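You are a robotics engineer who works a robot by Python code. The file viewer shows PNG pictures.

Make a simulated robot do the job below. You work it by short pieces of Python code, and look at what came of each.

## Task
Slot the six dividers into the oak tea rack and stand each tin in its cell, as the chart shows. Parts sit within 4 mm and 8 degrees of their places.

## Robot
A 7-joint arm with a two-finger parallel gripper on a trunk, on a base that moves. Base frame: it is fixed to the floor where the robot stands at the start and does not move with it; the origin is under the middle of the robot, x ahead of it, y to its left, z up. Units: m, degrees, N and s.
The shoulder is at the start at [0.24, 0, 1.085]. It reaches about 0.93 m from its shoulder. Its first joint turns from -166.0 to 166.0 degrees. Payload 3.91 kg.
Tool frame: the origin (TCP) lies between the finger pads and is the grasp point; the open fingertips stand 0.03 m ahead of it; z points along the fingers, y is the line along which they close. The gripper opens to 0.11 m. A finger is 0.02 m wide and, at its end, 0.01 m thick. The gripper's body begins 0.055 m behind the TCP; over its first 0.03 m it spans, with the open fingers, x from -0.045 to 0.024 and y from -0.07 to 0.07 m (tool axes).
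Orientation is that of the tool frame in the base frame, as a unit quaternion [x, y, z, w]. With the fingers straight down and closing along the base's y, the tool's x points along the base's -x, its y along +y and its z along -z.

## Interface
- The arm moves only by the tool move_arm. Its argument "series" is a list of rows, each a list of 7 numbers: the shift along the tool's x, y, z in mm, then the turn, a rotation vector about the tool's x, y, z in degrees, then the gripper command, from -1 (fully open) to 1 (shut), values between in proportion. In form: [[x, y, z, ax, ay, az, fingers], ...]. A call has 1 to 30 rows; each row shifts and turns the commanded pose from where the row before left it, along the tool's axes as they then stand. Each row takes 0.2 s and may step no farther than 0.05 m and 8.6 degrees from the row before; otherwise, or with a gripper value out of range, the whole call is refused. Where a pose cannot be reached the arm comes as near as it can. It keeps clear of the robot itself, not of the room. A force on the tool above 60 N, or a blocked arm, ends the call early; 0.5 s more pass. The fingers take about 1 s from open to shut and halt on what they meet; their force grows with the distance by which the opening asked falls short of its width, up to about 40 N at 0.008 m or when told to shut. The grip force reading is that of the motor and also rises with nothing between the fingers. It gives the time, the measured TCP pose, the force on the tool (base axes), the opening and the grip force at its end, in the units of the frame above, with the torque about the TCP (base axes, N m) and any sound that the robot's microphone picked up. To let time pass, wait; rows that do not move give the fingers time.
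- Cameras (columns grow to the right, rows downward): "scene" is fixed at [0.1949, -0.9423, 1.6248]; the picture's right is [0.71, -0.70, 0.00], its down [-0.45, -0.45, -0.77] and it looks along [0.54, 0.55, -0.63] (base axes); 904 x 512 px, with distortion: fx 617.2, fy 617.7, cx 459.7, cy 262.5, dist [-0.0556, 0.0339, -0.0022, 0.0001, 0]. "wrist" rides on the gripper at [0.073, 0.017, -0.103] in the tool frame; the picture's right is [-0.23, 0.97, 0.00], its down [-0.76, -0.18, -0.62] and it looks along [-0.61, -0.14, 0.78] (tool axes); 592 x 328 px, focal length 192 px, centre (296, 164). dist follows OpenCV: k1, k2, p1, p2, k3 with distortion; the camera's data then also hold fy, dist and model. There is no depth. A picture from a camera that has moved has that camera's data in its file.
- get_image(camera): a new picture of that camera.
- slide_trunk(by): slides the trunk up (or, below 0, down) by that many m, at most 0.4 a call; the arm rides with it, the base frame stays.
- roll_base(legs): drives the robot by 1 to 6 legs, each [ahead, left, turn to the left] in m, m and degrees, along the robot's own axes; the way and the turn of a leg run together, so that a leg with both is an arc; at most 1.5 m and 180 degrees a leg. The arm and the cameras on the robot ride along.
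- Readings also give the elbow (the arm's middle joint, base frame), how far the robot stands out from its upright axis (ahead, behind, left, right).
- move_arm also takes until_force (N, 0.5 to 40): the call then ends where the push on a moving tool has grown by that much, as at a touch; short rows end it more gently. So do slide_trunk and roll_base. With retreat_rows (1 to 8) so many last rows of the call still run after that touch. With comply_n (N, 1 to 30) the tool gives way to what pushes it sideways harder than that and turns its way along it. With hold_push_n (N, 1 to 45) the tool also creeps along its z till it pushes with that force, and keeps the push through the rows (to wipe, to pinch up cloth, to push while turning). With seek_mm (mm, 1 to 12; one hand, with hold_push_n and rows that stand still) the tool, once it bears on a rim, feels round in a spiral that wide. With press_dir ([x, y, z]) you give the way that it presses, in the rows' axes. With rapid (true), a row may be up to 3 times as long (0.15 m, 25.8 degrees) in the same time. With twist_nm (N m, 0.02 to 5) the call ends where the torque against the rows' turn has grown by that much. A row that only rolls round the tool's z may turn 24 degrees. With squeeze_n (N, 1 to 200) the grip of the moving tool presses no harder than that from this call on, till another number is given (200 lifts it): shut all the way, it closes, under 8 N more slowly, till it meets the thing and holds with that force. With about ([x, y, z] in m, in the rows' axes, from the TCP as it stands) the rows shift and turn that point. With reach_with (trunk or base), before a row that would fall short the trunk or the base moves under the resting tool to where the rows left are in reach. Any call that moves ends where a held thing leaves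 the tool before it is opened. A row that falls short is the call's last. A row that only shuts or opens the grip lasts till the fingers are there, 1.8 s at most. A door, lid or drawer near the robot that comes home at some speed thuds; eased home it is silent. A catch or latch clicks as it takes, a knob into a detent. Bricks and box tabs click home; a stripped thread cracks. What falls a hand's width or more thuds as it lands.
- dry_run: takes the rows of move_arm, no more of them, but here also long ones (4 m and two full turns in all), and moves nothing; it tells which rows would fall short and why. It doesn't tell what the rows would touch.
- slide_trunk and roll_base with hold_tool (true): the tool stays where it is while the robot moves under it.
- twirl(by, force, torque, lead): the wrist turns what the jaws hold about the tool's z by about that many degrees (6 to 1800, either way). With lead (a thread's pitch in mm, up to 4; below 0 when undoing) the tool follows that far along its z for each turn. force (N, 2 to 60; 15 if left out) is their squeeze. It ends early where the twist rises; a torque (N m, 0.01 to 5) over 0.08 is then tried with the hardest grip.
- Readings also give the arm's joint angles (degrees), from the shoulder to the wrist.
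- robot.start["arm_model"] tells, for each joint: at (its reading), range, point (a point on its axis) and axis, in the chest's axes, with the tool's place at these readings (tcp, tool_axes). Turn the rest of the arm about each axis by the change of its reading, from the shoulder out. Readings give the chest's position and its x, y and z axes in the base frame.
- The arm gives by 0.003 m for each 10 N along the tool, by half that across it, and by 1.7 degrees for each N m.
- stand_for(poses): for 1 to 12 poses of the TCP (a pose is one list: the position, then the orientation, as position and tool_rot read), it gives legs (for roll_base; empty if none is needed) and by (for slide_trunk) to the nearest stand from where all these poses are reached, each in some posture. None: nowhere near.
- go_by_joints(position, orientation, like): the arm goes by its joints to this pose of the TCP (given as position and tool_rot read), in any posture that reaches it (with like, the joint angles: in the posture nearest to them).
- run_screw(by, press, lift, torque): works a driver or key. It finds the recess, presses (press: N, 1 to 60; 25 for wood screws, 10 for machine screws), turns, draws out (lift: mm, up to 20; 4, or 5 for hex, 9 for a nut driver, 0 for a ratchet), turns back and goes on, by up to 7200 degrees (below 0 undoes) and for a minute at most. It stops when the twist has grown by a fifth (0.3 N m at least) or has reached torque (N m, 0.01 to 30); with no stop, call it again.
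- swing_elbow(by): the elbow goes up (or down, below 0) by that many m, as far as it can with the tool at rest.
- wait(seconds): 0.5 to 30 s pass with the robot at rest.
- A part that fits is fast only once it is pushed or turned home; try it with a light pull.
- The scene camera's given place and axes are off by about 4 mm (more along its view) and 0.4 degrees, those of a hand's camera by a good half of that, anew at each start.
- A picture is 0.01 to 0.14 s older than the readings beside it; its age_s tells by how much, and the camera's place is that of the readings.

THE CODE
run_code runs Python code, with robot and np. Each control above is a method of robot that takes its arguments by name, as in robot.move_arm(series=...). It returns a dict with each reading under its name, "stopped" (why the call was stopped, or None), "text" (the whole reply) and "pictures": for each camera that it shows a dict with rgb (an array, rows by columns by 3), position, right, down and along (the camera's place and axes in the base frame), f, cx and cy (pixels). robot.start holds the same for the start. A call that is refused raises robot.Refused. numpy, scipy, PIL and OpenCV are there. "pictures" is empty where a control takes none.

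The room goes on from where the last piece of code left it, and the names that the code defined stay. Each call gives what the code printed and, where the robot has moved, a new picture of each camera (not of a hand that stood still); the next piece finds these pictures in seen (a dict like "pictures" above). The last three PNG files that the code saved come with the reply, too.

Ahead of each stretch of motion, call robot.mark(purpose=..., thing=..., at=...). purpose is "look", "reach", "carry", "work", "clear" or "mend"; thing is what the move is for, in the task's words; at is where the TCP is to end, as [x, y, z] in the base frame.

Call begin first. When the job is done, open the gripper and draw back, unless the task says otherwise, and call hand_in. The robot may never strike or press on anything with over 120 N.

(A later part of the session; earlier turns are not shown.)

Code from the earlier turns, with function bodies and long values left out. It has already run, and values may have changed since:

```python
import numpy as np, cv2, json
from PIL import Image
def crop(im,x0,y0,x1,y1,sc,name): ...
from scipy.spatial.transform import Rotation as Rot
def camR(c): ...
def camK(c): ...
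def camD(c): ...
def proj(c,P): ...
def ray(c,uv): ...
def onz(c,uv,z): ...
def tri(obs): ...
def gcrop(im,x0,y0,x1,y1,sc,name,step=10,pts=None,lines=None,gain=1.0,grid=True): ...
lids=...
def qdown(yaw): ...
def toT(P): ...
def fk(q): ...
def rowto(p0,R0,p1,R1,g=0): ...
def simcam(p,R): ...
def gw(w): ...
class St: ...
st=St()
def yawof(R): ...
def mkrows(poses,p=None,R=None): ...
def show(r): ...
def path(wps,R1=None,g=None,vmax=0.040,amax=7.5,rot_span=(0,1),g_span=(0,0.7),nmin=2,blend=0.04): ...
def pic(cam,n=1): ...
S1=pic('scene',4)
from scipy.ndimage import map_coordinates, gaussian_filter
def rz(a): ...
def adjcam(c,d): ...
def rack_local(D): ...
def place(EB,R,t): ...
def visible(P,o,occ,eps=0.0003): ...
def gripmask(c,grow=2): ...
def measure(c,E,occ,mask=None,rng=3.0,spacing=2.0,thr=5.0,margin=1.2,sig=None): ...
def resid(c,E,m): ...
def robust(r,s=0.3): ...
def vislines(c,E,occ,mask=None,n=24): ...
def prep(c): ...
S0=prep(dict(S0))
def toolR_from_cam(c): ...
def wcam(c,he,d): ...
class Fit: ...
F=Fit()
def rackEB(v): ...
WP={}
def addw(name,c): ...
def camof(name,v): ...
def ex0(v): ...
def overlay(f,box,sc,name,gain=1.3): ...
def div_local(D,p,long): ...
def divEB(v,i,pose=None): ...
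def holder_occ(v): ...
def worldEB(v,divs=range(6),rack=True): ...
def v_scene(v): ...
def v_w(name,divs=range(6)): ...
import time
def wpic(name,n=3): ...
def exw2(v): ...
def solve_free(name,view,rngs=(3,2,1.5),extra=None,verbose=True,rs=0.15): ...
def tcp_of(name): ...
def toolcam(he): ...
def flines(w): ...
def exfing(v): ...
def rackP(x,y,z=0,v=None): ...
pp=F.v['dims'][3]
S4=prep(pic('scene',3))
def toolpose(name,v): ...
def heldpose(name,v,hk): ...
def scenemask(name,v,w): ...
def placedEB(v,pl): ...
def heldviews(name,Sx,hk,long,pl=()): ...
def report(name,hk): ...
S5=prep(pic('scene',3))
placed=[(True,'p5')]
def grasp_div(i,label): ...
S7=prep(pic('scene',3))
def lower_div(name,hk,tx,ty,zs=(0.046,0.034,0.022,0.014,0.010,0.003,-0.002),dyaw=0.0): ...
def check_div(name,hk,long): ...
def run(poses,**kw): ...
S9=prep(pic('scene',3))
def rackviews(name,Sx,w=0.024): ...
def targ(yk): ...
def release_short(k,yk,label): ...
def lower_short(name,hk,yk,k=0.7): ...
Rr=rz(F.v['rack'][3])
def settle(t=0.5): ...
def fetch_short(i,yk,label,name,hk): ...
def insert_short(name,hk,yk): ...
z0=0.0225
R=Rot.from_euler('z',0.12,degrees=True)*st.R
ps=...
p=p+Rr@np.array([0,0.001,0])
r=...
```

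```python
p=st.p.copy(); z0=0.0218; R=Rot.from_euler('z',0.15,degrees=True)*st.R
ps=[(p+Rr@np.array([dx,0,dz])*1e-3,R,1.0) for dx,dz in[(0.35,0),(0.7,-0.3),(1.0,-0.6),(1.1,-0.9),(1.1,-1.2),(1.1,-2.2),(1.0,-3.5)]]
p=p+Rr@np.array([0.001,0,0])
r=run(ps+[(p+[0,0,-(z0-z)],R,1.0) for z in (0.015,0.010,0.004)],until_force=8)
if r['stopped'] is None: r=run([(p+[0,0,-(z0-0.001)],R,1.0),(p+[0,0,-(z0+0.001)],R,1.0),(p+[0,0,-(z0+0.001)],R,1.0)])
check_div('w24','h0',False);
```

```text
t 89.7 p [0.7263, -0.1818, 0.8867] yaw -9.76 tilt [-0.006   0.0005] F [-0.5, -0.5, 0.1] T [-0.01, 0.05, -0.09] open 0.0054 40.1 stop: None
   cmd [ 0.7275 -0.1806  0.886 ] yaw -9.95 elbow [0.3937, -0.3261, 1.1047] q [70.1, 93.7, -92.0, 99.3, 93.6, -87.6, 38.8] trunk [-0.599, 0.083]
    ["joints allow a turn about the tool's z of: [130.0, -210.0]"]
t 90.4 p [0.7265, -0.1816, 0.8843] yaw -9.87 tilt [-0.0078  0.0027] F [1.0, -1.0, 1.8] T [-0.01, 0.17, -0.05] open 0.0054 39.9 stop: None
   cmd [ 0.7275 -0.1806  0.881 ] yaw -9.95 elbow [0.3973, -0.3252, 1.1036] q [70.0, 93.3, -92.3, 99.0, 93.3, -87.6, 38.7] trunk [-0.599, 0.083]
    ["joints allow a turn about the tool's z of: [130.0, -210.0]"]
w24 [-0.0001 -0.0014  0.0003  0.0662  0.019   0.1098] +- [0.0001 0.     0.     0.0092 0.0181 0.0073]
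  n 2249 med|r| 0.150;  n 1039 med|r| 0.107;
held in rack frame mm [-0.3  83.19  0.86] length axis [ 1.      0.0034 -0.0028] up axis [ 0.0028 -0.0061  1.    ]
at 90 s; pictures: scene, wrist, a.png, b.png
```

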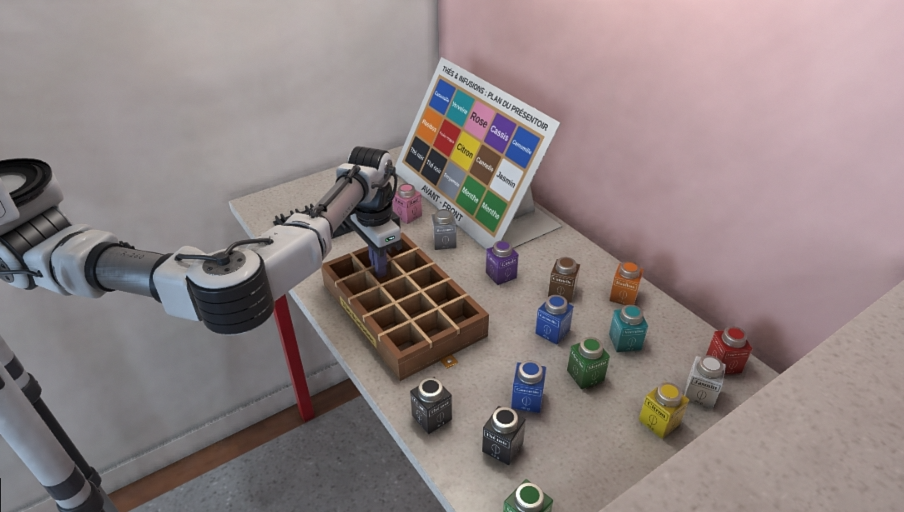

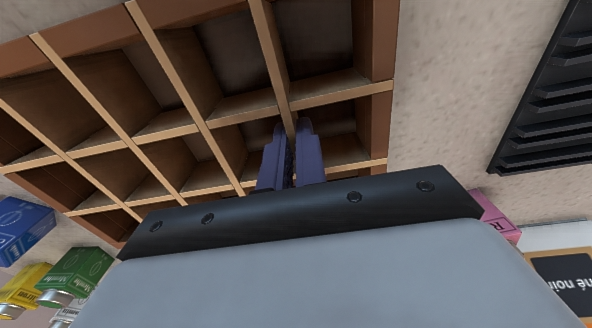

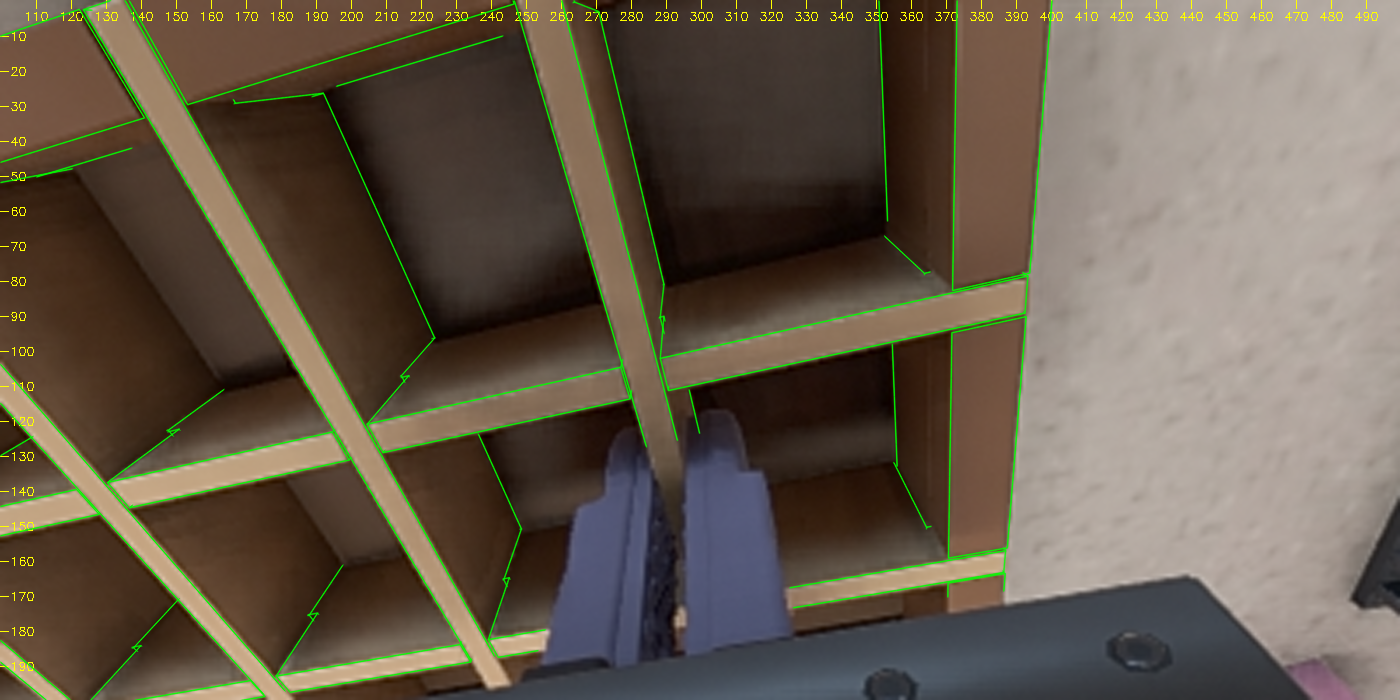

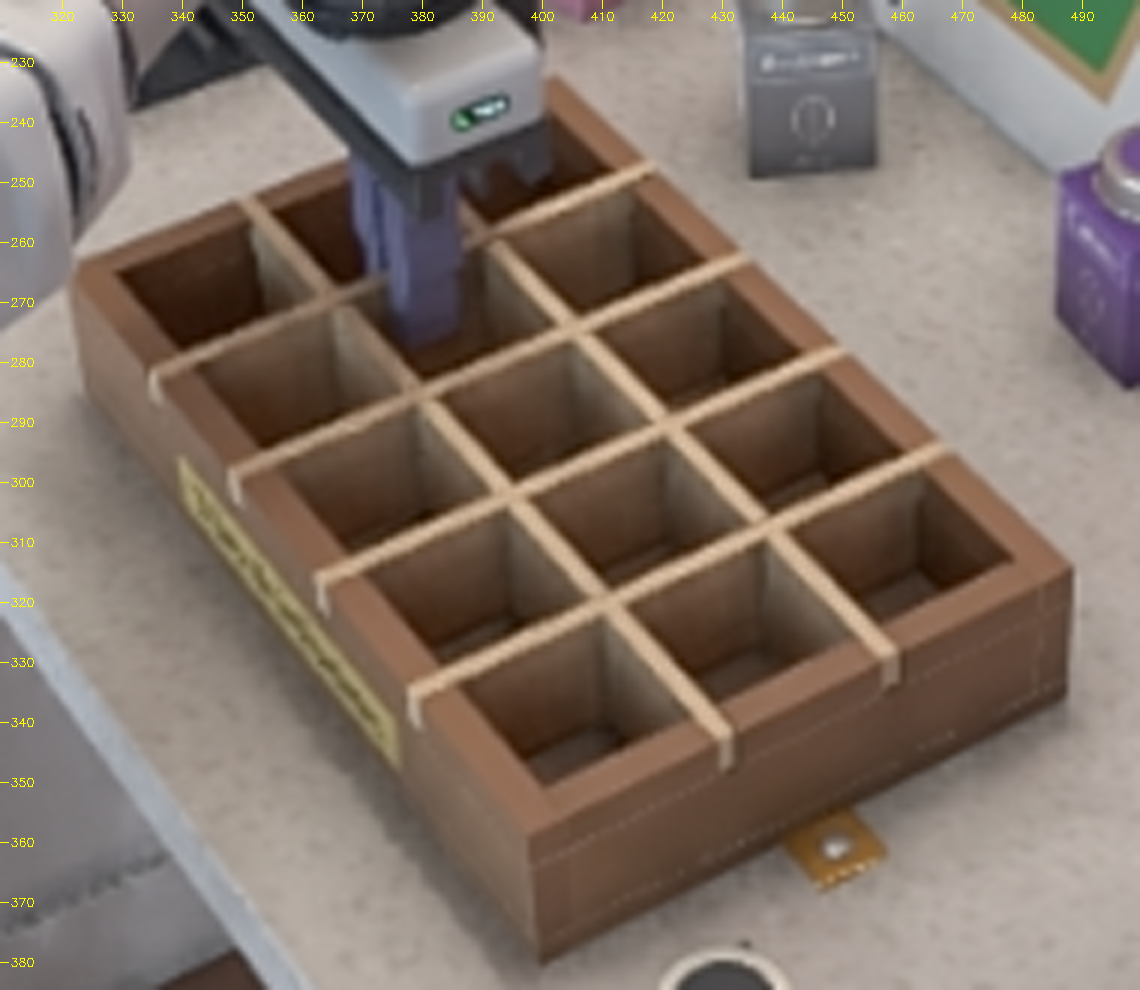

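```python
names=list(lids)
SA=dict(S1); SA['rgb']=np.mean([S1['rgb'],S4['rgb'],S5['rgb'],S7['rgb'],S9['rgb']],0)
SA['rgb'][:262,:470]=(0.5*(S1['rgb']+S0['rgb']))[:262,:470]; prep(SA)
def circ(r,z,n=20):
    a=np.linspace(0,2*np.pi,n+1); r=r/np.cos(np.pi/n)**0.67; P=np.c_[r*np.cos(a),r*np.sin(a),np.full(n+1,z)]
    return np.stack([P[:-1],P[1:]],1)
def tin_local(T,n=12):
    a,hb,H,rd,rl=T; a=a/2
    c=np.array([(-a,-a),(a,-a),(a,a),(-a,a)]); E=[]
    for i in range(4):
        p,q=c[i],c[(i+1)%4]
        E+=[[(*p,0),(*q,0)],[(*p,hb),(*q,hb)],[(*p,0),(*p,hb)]]
    E=np.concatenate([np.array(E,float),circ(rd,H,n)])
    B=[[(-a,-a,0),(a,a,hb)]]
    for t in (15,35,55,75): x=rl*1.06*np.cos(np.radians(t)); y=rl*1.06*np.sin(np.radians(t)); B.append([(-x,-y,hb),(x,y,H-0.0002)])
    return E,np.array(B,float)
F.add('td',[0.044,0.060,0.077,0.0125,0.018],[0.003]*4+[0.0001]); F.add('zt',[F.v['rack'][2]-F.v['dims'][7]],0.003)
def tinEB(v,k): q=v[k]; return place(tin_local(v['td']),rz(q[2]),np.array([q[0],q[1],v['zt'][0]]))
scam=adjcam(SA,F.v['sc'])
# yaw by brute force on edge strength
gm=np.sqrt(sum(gaussian_filter(SA['rgb'][...,k],0.7,order=o)**2 for k in range(3) for o in((0,1),(1,0))))
for k in names:
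    P=onz(scam,[lids[k]],F.v['zt'][0]+0.077)[0]; best=[]
    for yaw in np.arange(-45,45,1.5):
        E,o=place(tin_local(F.v['td']),rz(yaw),np.array([P[0],P[1],F.v['zt'][0]])); E=E[:12]
        Q=(E[:,0,None]+(E[:,1]-E[:,0])[:,None]*np.linspace(.05,.95,15)[None,:,None]).reshape(-1,3)
        Q=Q[visible(Q,scam['position'],o)]; uv=proj(scam,Q); uv=uv[uv[:,1]<510]
        best.append((np.minimum(map_coordinates(gm,[uv[:,1],uv[:,0]],order=1),25).mean(),yaw))
    F.add(k,[P[0],P[1],max(best)[1]],[0.01,0.01,20]); print(k,F.v[k],round(max(best)[0],1))
def tinsEB(v,ks,occ_all=None):
    Es=[];oc=[]
    for k in (occ_all or ks):
        E,o=tinEB(v,k); oc+=o
        if k in ks: Es.append(E)
    return np.concatenate(Es),oc
def vt_scene(v): return (adjcam(SA,v['sc']),*tinsEB(v,names),None)
t0=time.time(); F.solve(names+['td','zt'],[vt_scene],rngs=(2,1.5,1.2)); print(time.time()-t0)
overlay(vt_scene,(380,170,600,350),6,'a.png'); overlay(vt_scene,(400,250,770,512),4,'b.png')
```

```text
rose [ 0.9234 -0.0376  1.5   ] 18.1
berg [  0.9094  -0.1708 -39.    ] 18.9
cassis [  0.9176  -0.3297 -16.5   ] 18.8
cann [ 0.964  -0.4491 24.    ] 18.6
rooi [ 1.0397 -0.5395 22.5   ] 20.2
camo1 [ 0.8669 -0.5016  6.    ] 19.6
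verv [  0.9392  -0.6093 -39.    ] 21.2
menthe1 [  0.8256  -0.6061 -22.5   ] 17.3
rouge [  1.0162  -0.7611 -40.5   ] 16.5
jasmin [ 0.9259 -0.7638 24.    ] 19.3
citron [ 0.83   -0.7459 -6.    ] 18.5
camo2 [ 0.7159 -0.5701 34.5   ] 20.1
noir1 [ 0.5828 -0.4862 -9.    ] 19.9
noir2 [ 0.6211 -0.6025 10.5   ] 17.7
menthe2 [ 0.552  -0.7074 -3.    ] 20.9
rose [ 0.9236 -0.037   0.6465] +- [0.0018 0.0022 0.8034]
berg [  0.9143  -0.1691 -41.5671] +- [0.0018 0.0019 0.4411]
cassis [  0.9191  -0.3276 -17.1144] +- [0.0018 0.0015 0.5198]
cann [ 0.9659 -0.4469 24.3942] +- [0.0019 0.0012 0.3858]
rooi [ 1.0404 -0.5387 23.2459] +- [0.0021 0.001  0.3735]
camo1 [ 0.8671 -0.5011  6.6478] +- [0.0016 0.0011 0.4038]
verv [  0.9398  -0.6092 -39.3948] +- [0.0018 0.0008 0.3414]
menthe1 [  0.826   -0.6057 -22.3714] +- [0.0015 0.0008 0.4137]
rouge [  1.0164  -0.7611 -40.9237] +- [0.002  0.0005 0.4414]
jasmin [ 0.9261 -0.7644 22.101 ] +- [0.0018 0.0004 0.2782]
citron [ 0.8306 -0.746  -6.6523] +- [0.0015 0.0005 0.2831]
camo2 [ 0.717  -0.5694 33.0919] +- [0.0013 0.0009 0.2613]
noir1 [ 0.5827 -0.4863 -8.045 ] +- [0.0009 0.0011 0.2944]
noir2 [ 0.6211 -0.6026 13.9807] +- [0.001  0.0008 0.3164]
menthe2 [ 0.5523 -0.7071 -0.1446] +- [0.0009 0.0006 0.5203]
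td [0.0461 0.0588 0.0752 0.0129 0.018 ] +- [0.0001 0.0002 0.0002 0.0001 0.0001]
zt [0.8213] +- [0.0019]
  n 1349 med|r| 0.164;
16.281232833862305
at 90 s; pictures: a.png, b.png
```

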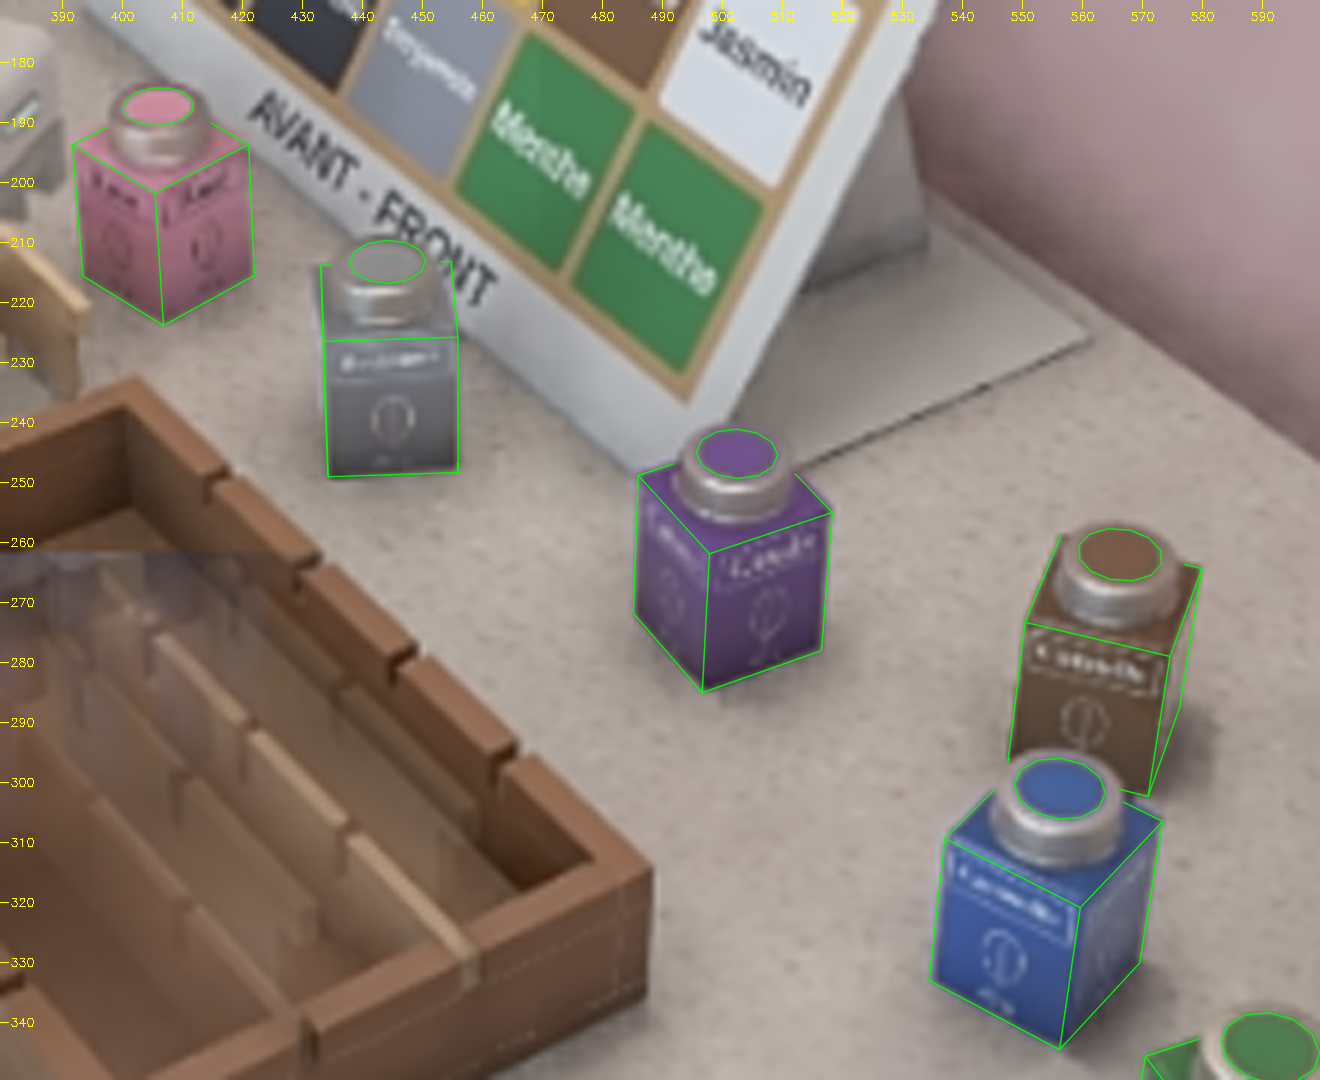

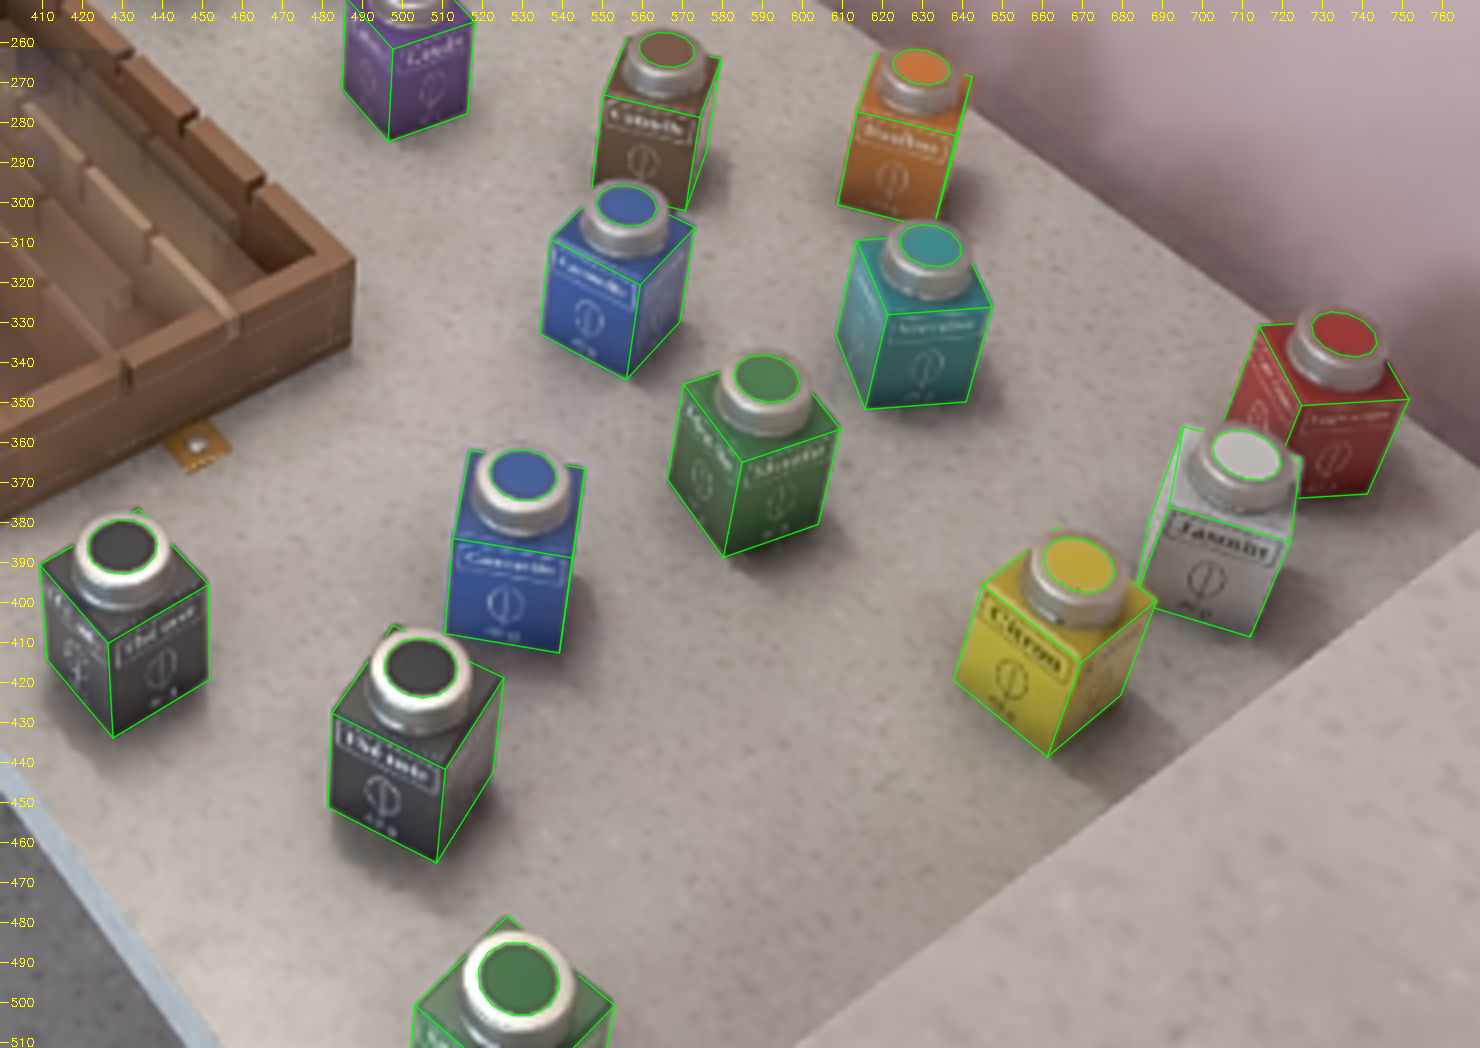

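```python
_tc={}
def tin_local_c(T):
    k=tuple(T)
    if k not in _tc:
        if len(_tc)>50: _tc.clear()
        _tc[k]=tin_local(T)
    return _tc[k]
def tinEB(v,k): q=v[k]; return place(tin_local_c(v['td']),rz(q[2]),np.array([q[0],q[1],v['zt'][0]]))
RO=rackEB(F.v)[1]
def vt_w(name,ks):
    def f(v): E,o=tinsEB(v,ks); return camof(name,v),E,o+RO,WP[name]['mask']
    return f
TV={'w0':['menthe2','noir1'],'w1':['camo2','menthe1','camo1','verv','rouge','jasmin','citron','noir1','noir2','cann','rooi'],'w2':['rose'],'w3':['rose'],'w4':['cassis','berg','cann'],'w5':['cassis'],'w7':['cassis','berg'],'w10':['noir1','noir2','camo2','citron','berg','rose'],'w13':['noir1','noir2','camo2','citron','rose'],'w20':['camo2','citron','menthe1','rose'],'w22':['camo2','citron','menthe1','jasmin']}
t0=time.time(); F.solve(names+['td','zt'],[vt_scene]+[vt_w(n,k) for n,k in TV.items()],rngs=(2.5,1.5)); print(time.time()-t0)
overlay(vt_w('w1',TV['w1']),(0,0,220,240),5,'a.png'); overlay(vt_w('w10',TV['w10']),(0,0,220,280),4.5,'b.png'); overlay(vt_w('w3',TV['w3']),(0,0,230,120),6,'c.png')
```

```text
rose [ 0.9242 -0.0364  1.9222] +- [0.     0.     0.0681]
berg [  0.9143  -0.1682 -40.3484] +- [0.0001 0.0001 0.2794]
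cassis [  0.9194  -0.327  -14.5988] +- [0.0001 0.     0.0488]
cann [ 0.9661 -0.4466 25.1853] +- [0.0001 0.0001 0.2678]
rooi [ 1.0413 -0.5384 22.9404] +- [0.0002 0.0001 0.3757]
camo1 [ 0.8684 -0.5005  6.3634] +- [0.0001 0.0001 0.3357]
verv [  0.9405  -0.6087 -39.0145] +- [0.0001 0.0001 0.2646]
menthe1 [  0.8266  -0.6051 -21.7766] +- [0.0001 0.0001 0.2046]
rouge [  1.0173  -0.7605 -40.0932] +- [0.0001 0.0001 0.2998]
jasmin [ 0.9269 -0.7643 21.633 ] +- [0.0001 0.0001 0.2832]
citron [ 0.8314 -0.7459 -6.6222] +- [0.0001 0.0001 0.2102]
camo2 [ 0.7176 -0.5687 32.3799] +- [0.     0.0001 0.0877]
noir1 [ 0.5831 -0.4858 -7.8051] +- [0.    0.    0.067]
noir2 [ 0.6219 -0.6019 12.9631] +- [0.     0.0001 0.0753]
menthe2 [ 0.5528 -0.7067  1.8444] +- [0.0001 0.0001 0.3327]
td [0.0459 0.06   0.0753 0.013  0.018 ] +- [0.     0.     0.     0.     0.0001]
zt [0.8203] +- [0.]
  n 1387 med|r| 0.218;  n 166 med|r| 0.230;  n 748 med|r| 0.216;  n 227 med|r| 0.335;  n 296 med|r| 0.320;  n 282 med|r| 0.168;  n 255 med|r| 0.143;  n 252 med|r| 0.153;  n 735 med|r| 0.192;  n 747 med|r| 0.173;  n 418 med|r| 0.214;  n 388 med|r| 0.319;
35.665005683898926
at 90 s; pictures: a.png, b.png, c.png
```

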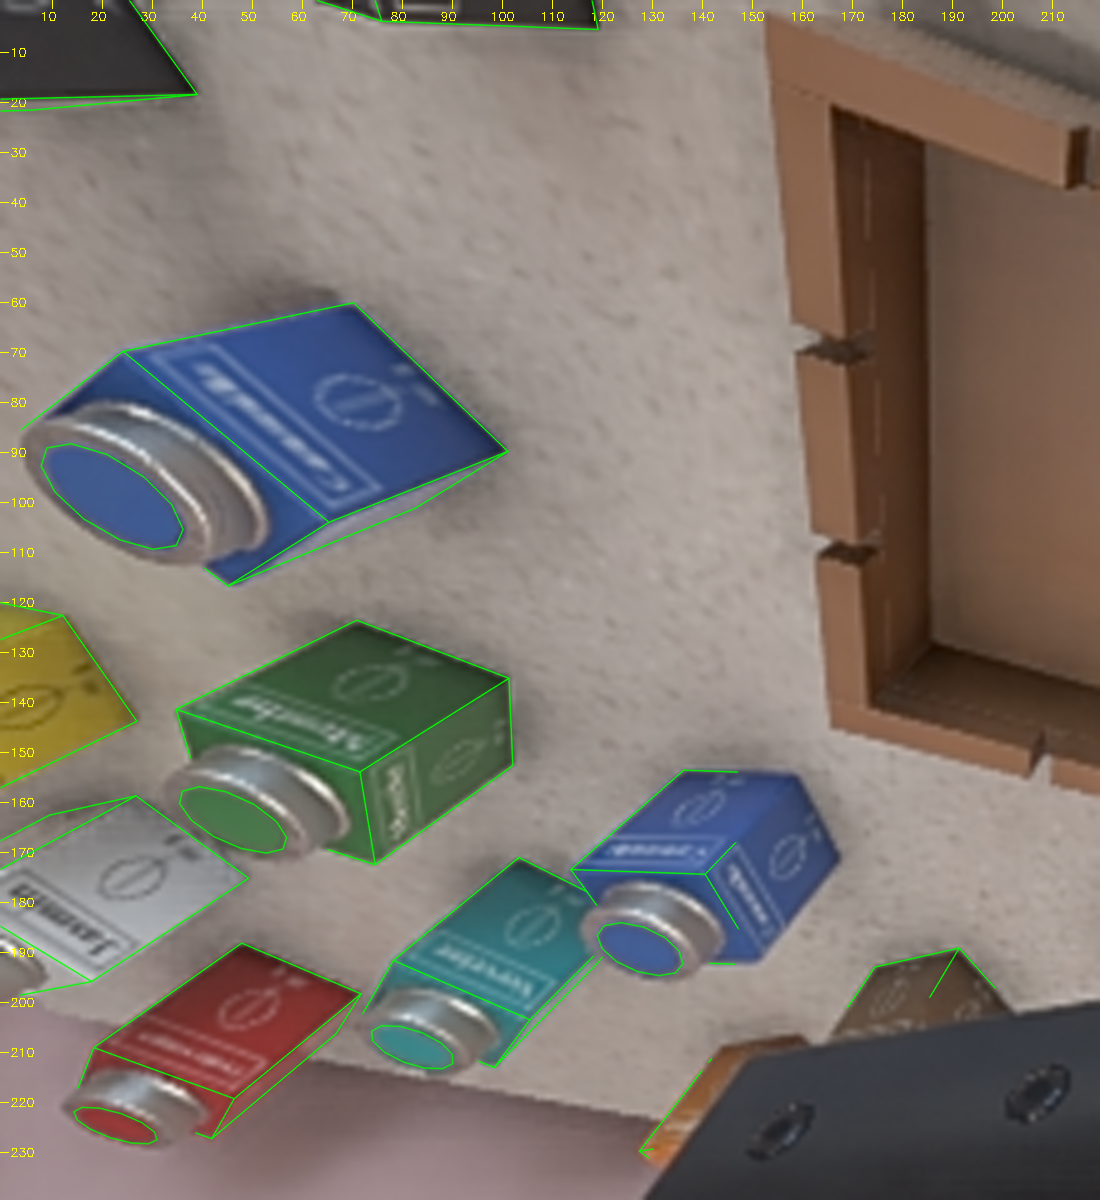

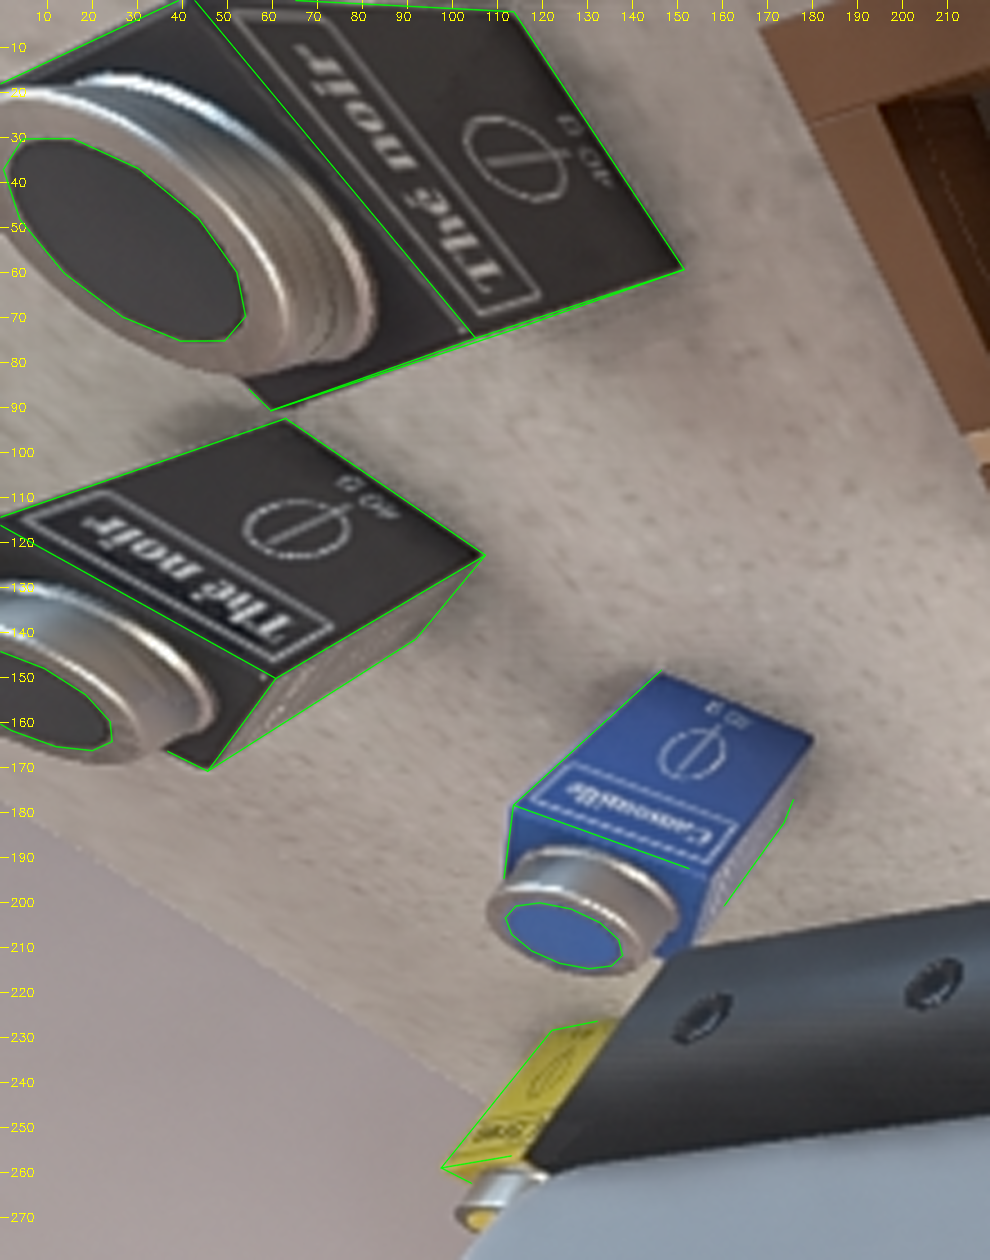

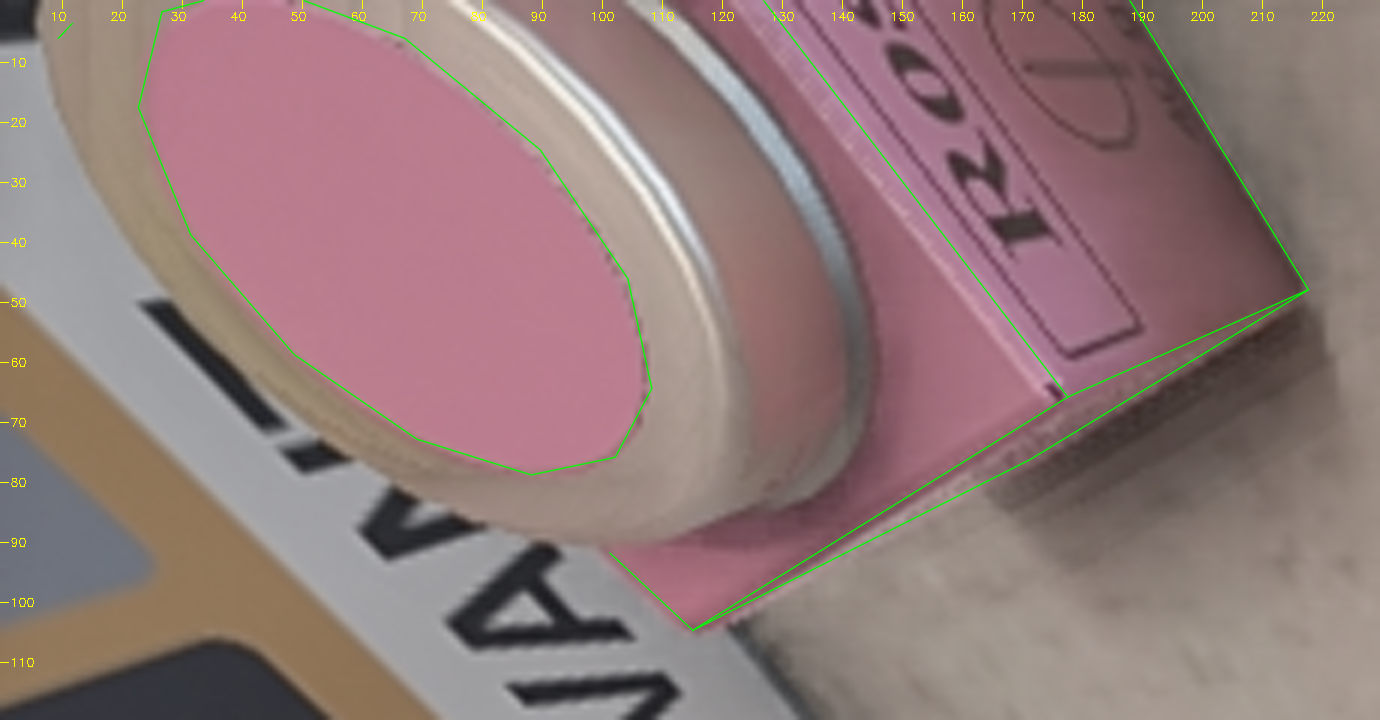

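```python
release_short('p0',1.5,"fourth short divider")
def basepose(r): return np.array(r['robot x, y, heading'],float)
b0=basepose(st.r); print(b0,st.r['chest position'])
robot.mark(purpose="clear",thing="fourth short divider",at=list(map(float,st.p+[0,0,0.075])))
z0=st.r['trunk travel left (down, up)'][1]
r=robot.slide_trunk(by=0.075); st.p=st.p+[0,0,0.075]; st.r=r; show(r)
robot.mark(purpose="reach",thing="Cassis tin",at=[0.9194,-0.327,0.9133])
r=robot.roll_base(legs=[[0.07,-0.205,0]]); b1=basepose(r); print(b1,r['chest position'],r['chest axes'])
def rebase(b0,b1):
    R=rz(b1[2]-b0[2]); st.p=R@(st.p-[b0[0],b0[1],0])+[b1[0],b1[1],0]; st.R=Rot.from_matrix(R)*st.R
rebase(np.zeros(3),b1); st.r=r; show(r)
W=wpic('w30'); S30=prep(pic('scene',3))
fw,fs=rackviews('w30',S30)
solve_free('w30',fw,rngs=(5,3,2,1.2)); print(tcp_of('w30')[0],yawof(tcp_of('w30')[1]),st.p)
overlay(fw,(200,0,592,200),3.5,'a.png')
# front label, rectified
sc_=adjcam(S1,F.v['sc']); yy,zz=np.meshgrid(np.linspace(0.1,-0.1,800),np.linspace(0,-0.055,220))
Pq=np.c_[np.full(yy.size,-F.v['dims'][0]),yy.ravel(),zz.ravel()]@Rr.T+F.v['rack'][:3]
out=[]
for c in(sc_,camof('w0',F.v)):
    uv=proj(c,Pq).astype(np.float32).reshape(220,800,2); out.append(cv2.remap(c['rgb'].astype(np.float32),uv[...,0],uv[...,1],cv2.INTER_CUBIC))
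Image.fromarray(np.vstack(out).clip(0,255).astype(np.uint8)).save('b.png')
```

```text
t 91.4 p [0.7272, -0.1817, 0.8824] yaw -9.87 tilt [-0.0078  0.0027] F [0.6, 0.9, 0.2] T [-0.03, 0.03, -0.04] open 0.024 0.0 stop: None
   cmd [ 0.7275 -0.1806  0.881 ] yaw -9.95 elbow [0.3941, -0.324, 1.1043] q [69.9, 93.2, -92.4, 98.9, 93.2, -87.5, 38.6] trunk [-0.599, 0.083]
    ['mean force: [0.12, -0.38, 1.42]', "joints allow a turn about the tool's z of: [130.0, -210.0]"]
[ 0.0008 -0.001  -0.1   ] [0.1393, -0.0002, 1.0838]
t 92.8 p [0.7276, -0.1826, 0.9555] yaw -9.87 tilt [-0.0078  0.0027] F [-0.5, 0.3, 0.1] T [-0.01, 0.0, 0.01] open 0.024 0.1 stop: None
   cmd [ 0.7275 -0.1806  0.956 ] yaw -9.95 elbow [0.3989, -0.3238, 1.1797] q [69.9, 93.9, -92.8, 98.9, 93.9, -87.0, 38.6] trunk [-0.674, 0.008]
[ 0.0722 -0.205  -0.2   ] [0.2105, -0.2053, 1.1574] [[1.0, 0.0001, 0.0003], [-0.0001, 1.0, -0.0005], [-0.0003, 0.0005, 1.0]]
t 95.2 p [0.7982, -0.3864, 0.9563] yaw -9.87 tilt [-0.0078  0.0027] F [-0.6, 0.2, 0.9] T [-0.01, 0.01, -0.03] open 0.024 0.0 stop: None
   cmd [ 0.7991 -0.3882  0.956 ] yaw -10.15 elbow [0.4671, -0.5314, 1.1822] q [69.9, 94.0, -92.8, 98.9, 93.9, -87.0, 38.6] trunk [-0.672, 0.01]
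w30 [-0.0012  0.0002  0.0006 -0.0979  0.0115 -0.044 ] +- [0.0002 0.0001 0.0001 0.0262 0.0529 0.0095]
  n 1321 med|r| 0.133;
[ 0.797  -0.3863  0.9575] -9.809382107707503 [ 0.7991 -0.3882  0.956 ]
at 95 s; pictures: scene, wrist, a.png, b.png
```

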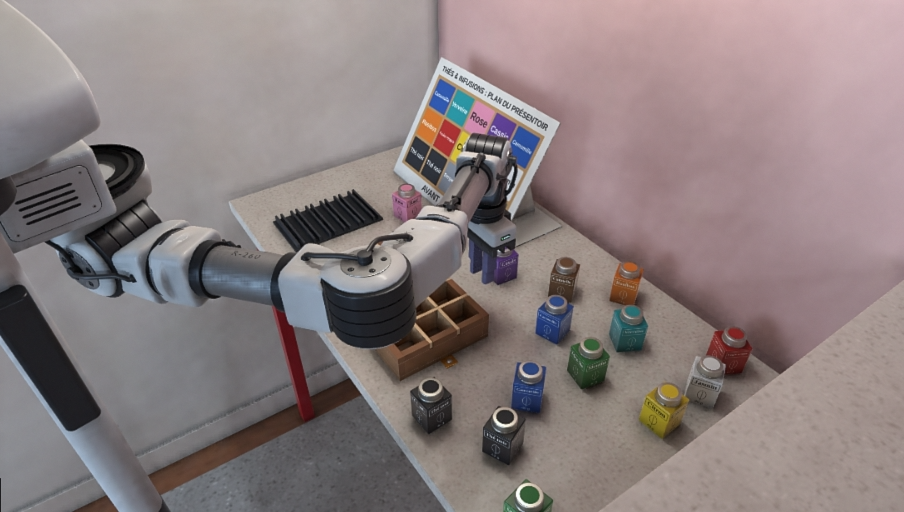

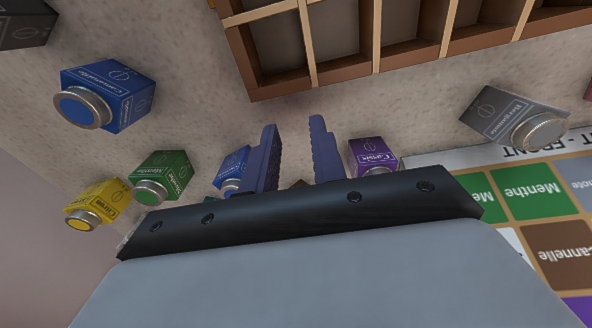

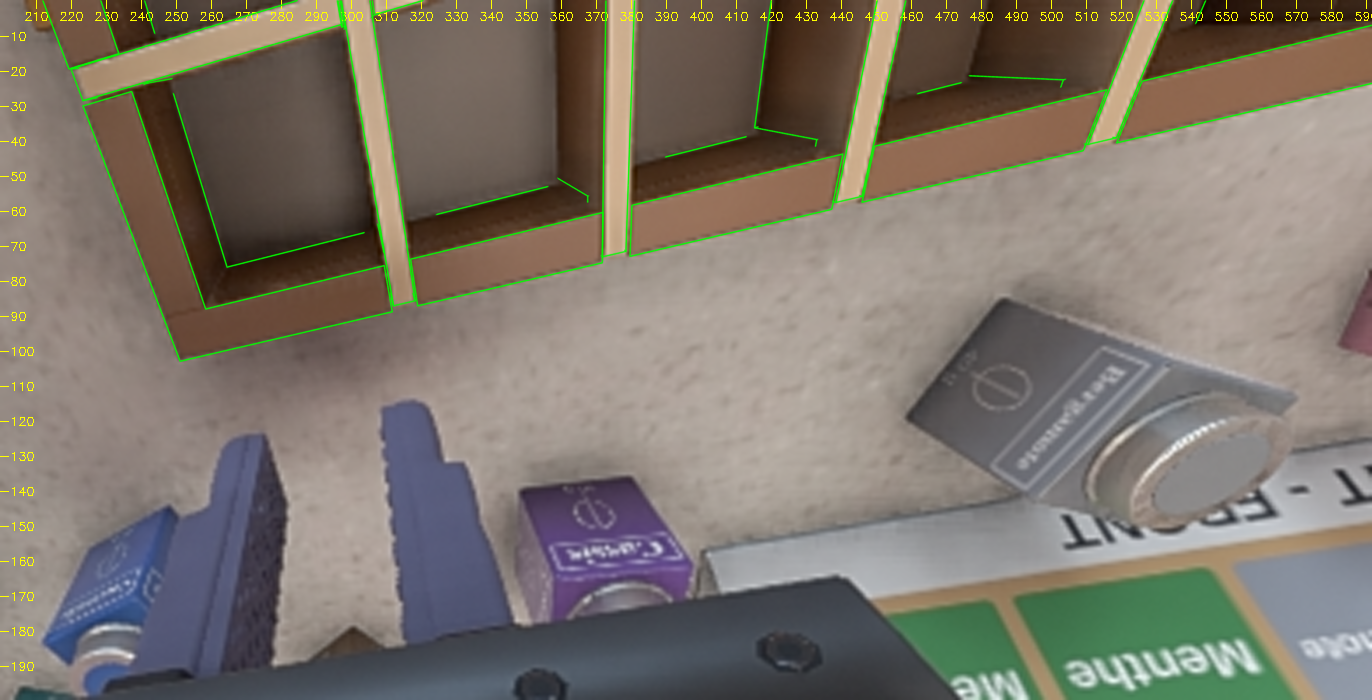

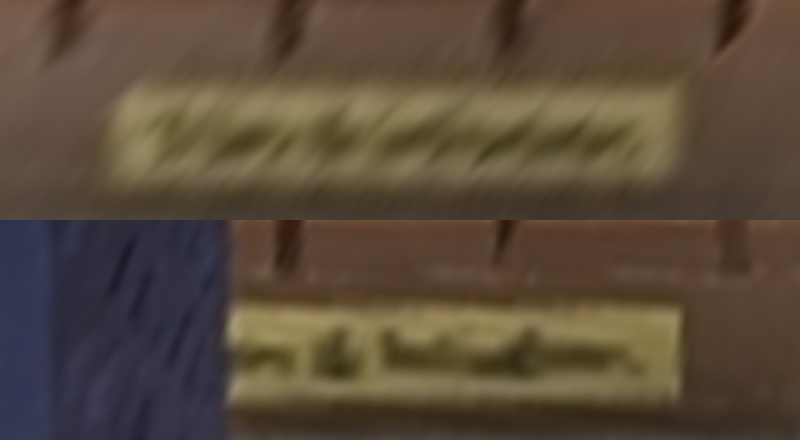

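```python
st.p=np.array([0.7986,-0.3858,0.956]); st.R=Rot.from_euler('z',0.2,degrees=True)*st.R
LABEL=dict(rose='Rose',berg='Bergamote',cassis='Cassis',cann='Cannelle',rooi='Rooibos',camo1='Camomille',camo2='Camomille',verv='Verveine',menthe1='Menthe',menthe2='Menthe',rouge='Fruits rouges',jasmin='Jasmin',citron='Citron',noir1='Thé noir',noir2='Thé noir')
CELL=dict(camo2=(1,2),verv=(1,1),rose=(1,0),cassis=(1,-1),camo1=(1,-2),rooi=(0,2),rouge=(0,1),citron=(0,0),cann=(0,-1),jasmin=(0,-2),noir1=(-1,2),noir2=(-1,1),berg=(-1,0),menthe1=(-1,-1),menthe2=(-1,-2))
RY=F.v['rack'][3]; ZF=F.v['rack'][2]-F.v['dims'][6]; ZR=F.v['rack'][2]; HG=0.093
OFF=np.array([0.0006,0.0004,-0.0010]); GT=gw(0.056); GC=gw(0.030); GR=gw(0.045)
inrack=[]; ontable=list(names)
def wrap45(a): return (a+45)%90-45
def cellxy(k): i,j=CELL[k]; return np.array([i*pp-0.0002,j*pp])
def pick_tin(k,psi=None):
    q=F.v[k]; dl=wrap45(RY-q[2]); psi=RY-dl/2 if psi is None else psi
    g=np.array([q[0],q[1],F.v['zt'][0]+HG])+OFF
    robot.mark(purpose="reach",thing=LABEL[k]+" tin",at=list(map(float,g)))
    p=st.p.copy(); zc=0.972
    w=([[p[0],p[1],zc]] if p[2]<0.95 else [])+[[g[0],g[1],zc],g]
    ps=path(w,qdown(psi),GT,blend=0.033,vmax=0.04,rot_span=(0.1,0.85),g_span=(0.25 if p[2]<0.95 else 0,1))
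    r=run(ps+[(g,qdown(psi),GT),(g,qdown(psi),GC)])
    st.held=dict(k=k,rel=q[2]-psi,dl=dl,psi=psi)
    return r
def carry_tin():
    h=st.held; k=h['k']; c=cellxy(k); t=rackP(c[0],c[1],0.009+HG)+OFF
    robot.mark(purpose="carry",thing=LABEL[k]+" tin",at=list(map(float,[t[0],t[1],ZF+HG])))
    p=st.p.copy(); zc=1.024
    r=run(path([[p[0],p[1],zc],[t[0],t[1],zc],t],qdown(h['psi']+h['dl']),blend=0.035,vmax=0.04,rot_span=(0.2,0.85)))
    settle(); return r
FLIP=np.diag([-1.,1,-1])
def tinheld(name,v,hk,rel):
    p,R=toolpose(name,v); h=v[hk]
    return R@Rot.from_rotvec(h[3:],degrees=True).as_matrix()@FLIP@rz(rel),p+R@(h[:3]+[0,0,HG])
def rtinEB(v,k):
    q=v['r_'+k]; return place(tin_local_c(v['td']),rz(RY+q[2]),rackP(q[0],q[1],-v['dims'][6],v))
def bodymask(c,grow=2):
    """hand mask of the wrist picture from the finger geometry"""
    m=np.zeros(c['rgb'].shape[:2],np.uint8); tc=toolcam(F.v['he']); w=c['r']['opening']+0.0012
    cv2.fillPoly(m,[np.array([(68,328),(116,258),(149,206),(172,204),(440,164),(459,159),(476,177),(485,210),(481,219),(510,240),(590,328)])],1)
    for sy in(-1,1):
        for a,b in[((-0.01,sy*w/2,-0.05),(0.01,sy*(w/2+0.0175),0.013)),((-0.01,sy*w/2,0),(0.01,sy*(w/2+0.0115),0.03))]:
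            Pc=np.array([(x,y,z) for x in(a[0],b[0]) for y in(a[1],b[1]) for z in(a[2],b[2])])
            cv2.fillConvexPoly(m,cv2.convexHull(proj(tc,Pc).round().astype(np.int32)),1)
    return cv2.dilate(m,np.ones((2*grow+1,2*grow+1),np.uint8))>0
def wpic(name,n=3):
    c=pic('wrist',n); prep(c); c['r']=st.r; c['mask']=bodymask(c); addw(name,c); return c
def tinviews(name,Sx,hk=None,rel=0,free=()):
    sm=scenemask(name,F.v,WP[name]['r']['opening'])
    E0,o0=rackEB(F.v); Es,o1=placedEB(F.v,placed); Es=[E0]+Es; oc=o0+o1
    for k in inrack:
        if k not in free: E,o=rtinEB(F.v,k); Es.append(E); oc+=o
    for k in ontable: E,o=tinEB(F.v,k); oc+=o
    E0=np.concatenate(Es)
    def EB(v):
        Es=[E0]; o=list(oc)
        for k in free: E,o2=rtinEB(v,k); Es.append(E); o+=o2
        if hk: E,o2=place(tin_local_c(v['td']),*tinheld(name,v,hk,rel)); Es.append(E); o+=o2
        return np.concatenate(Es),o
    def fh(v): E,o=EB(v); n=len(tin_local_c(v['td'])[0]); return camof(name,v),E[-n:],o,WP[name]['mask']
    def fr(v): E,o=EB(v); return camof(name,v),E0,o,WP[name]['mask']
    return (lambda v:(camof(name,v),*EB(v),WP[name]['mask'])),(lambda v:(adjcam(Sx,v['sc']),*EB(v),sm)),fr,fh
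def report_tin(name,hk,rel):
    R,t=tinheld(name,F.v,hk,rel); tl=Rr.T@(t-F.v['rack'][:3]); Rl=Rr.T@R
    yaw=wrap45(np.degrees(np.arctan2(Rl[1,0],Rl[0,0]))); c=cellxy(st.held['k'])
    print('tin bottom: off cell mm',((tl[:2]-c)*1000).round(2),'z over rim %.1f'%(tl[2]*1000),'yaw %.2f'%yaw,'up',Rl[:2,2].round(4))
    return tl,Rl,yaw
def measure_tin(tag='h'):
    h=st.held; k=h['k']; name='w_'+k+tag; hk='h_'+k
    if k in ontable: ontable.remove(k)
    W=wpic(name); S=prep(pic('scene',2))
    if hk not in F.v: F.add(hk,np.zeros(6),[0.002,0.0007,0.0012,0.7,1.0,2.0])
    last=inrack[-1:]
    fw,fs,fr,fh=tinviews(name,S,hk,h['rel'],free=last)
    F.solve([name],[fr],rngs=(3,2),verbose=False)
    F.solve([hk],[fh],rngs=(5,3,2),verbose=False)
    F.solve([name,hk]+['r_'+x for x in last],[fw,fs],rngs=(2,1.3))
    print('true tcp - cmd',(toolpose(name,F.v)[0]-st.p)*1000)
    overlay(fw,(90,0,500,200),3.5,'a.png'); overlay(fs,(310,200,500,385),5,'b.png')
    st.meas=(name,hk); return report_tin(name,hk,h['rel'])
r=pick_tin('cassis')
Wg=wpic('g_cassis'); gcrop(Wg['rgb'],180,0,400,200,4,'c.png',gain=1.3)
assert 0.03<r['opening']<0.04
carry_tin(); measure_tin();
```

```text
t 97.6 p [0.9182, -0.3281, 0.9121] yaw -12.06 tilt [-0.0038  0.0024] F [-0.4, 0.6, -0.8] T [0.0, -0.01, 0.03] open 0.0298 0.0 stop: None
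   cmd [ 0.92   -0.3266  0.9123] yaw -12.30 elbow [0.5839, -0.4466, 1.1462] q [47.4, 88.4, -94.9, 72.2, 90.2, -85.1, 36.9] trunk [-0.672, 0.01]
    ['mean force: [0.16, 0.02, -0.16]', "joints allow a turn about the tool's z of: [130.0, -200.0]"]
Traceback (most recent call last):
  File "code47", line 78, in <module>
    assert 0.03<r['opening']<0.04
           ^^^^^^^^^^^^^^^^^^^^^^
AssertionError
at 98 s; pictures: scene, wrist, c.png
```

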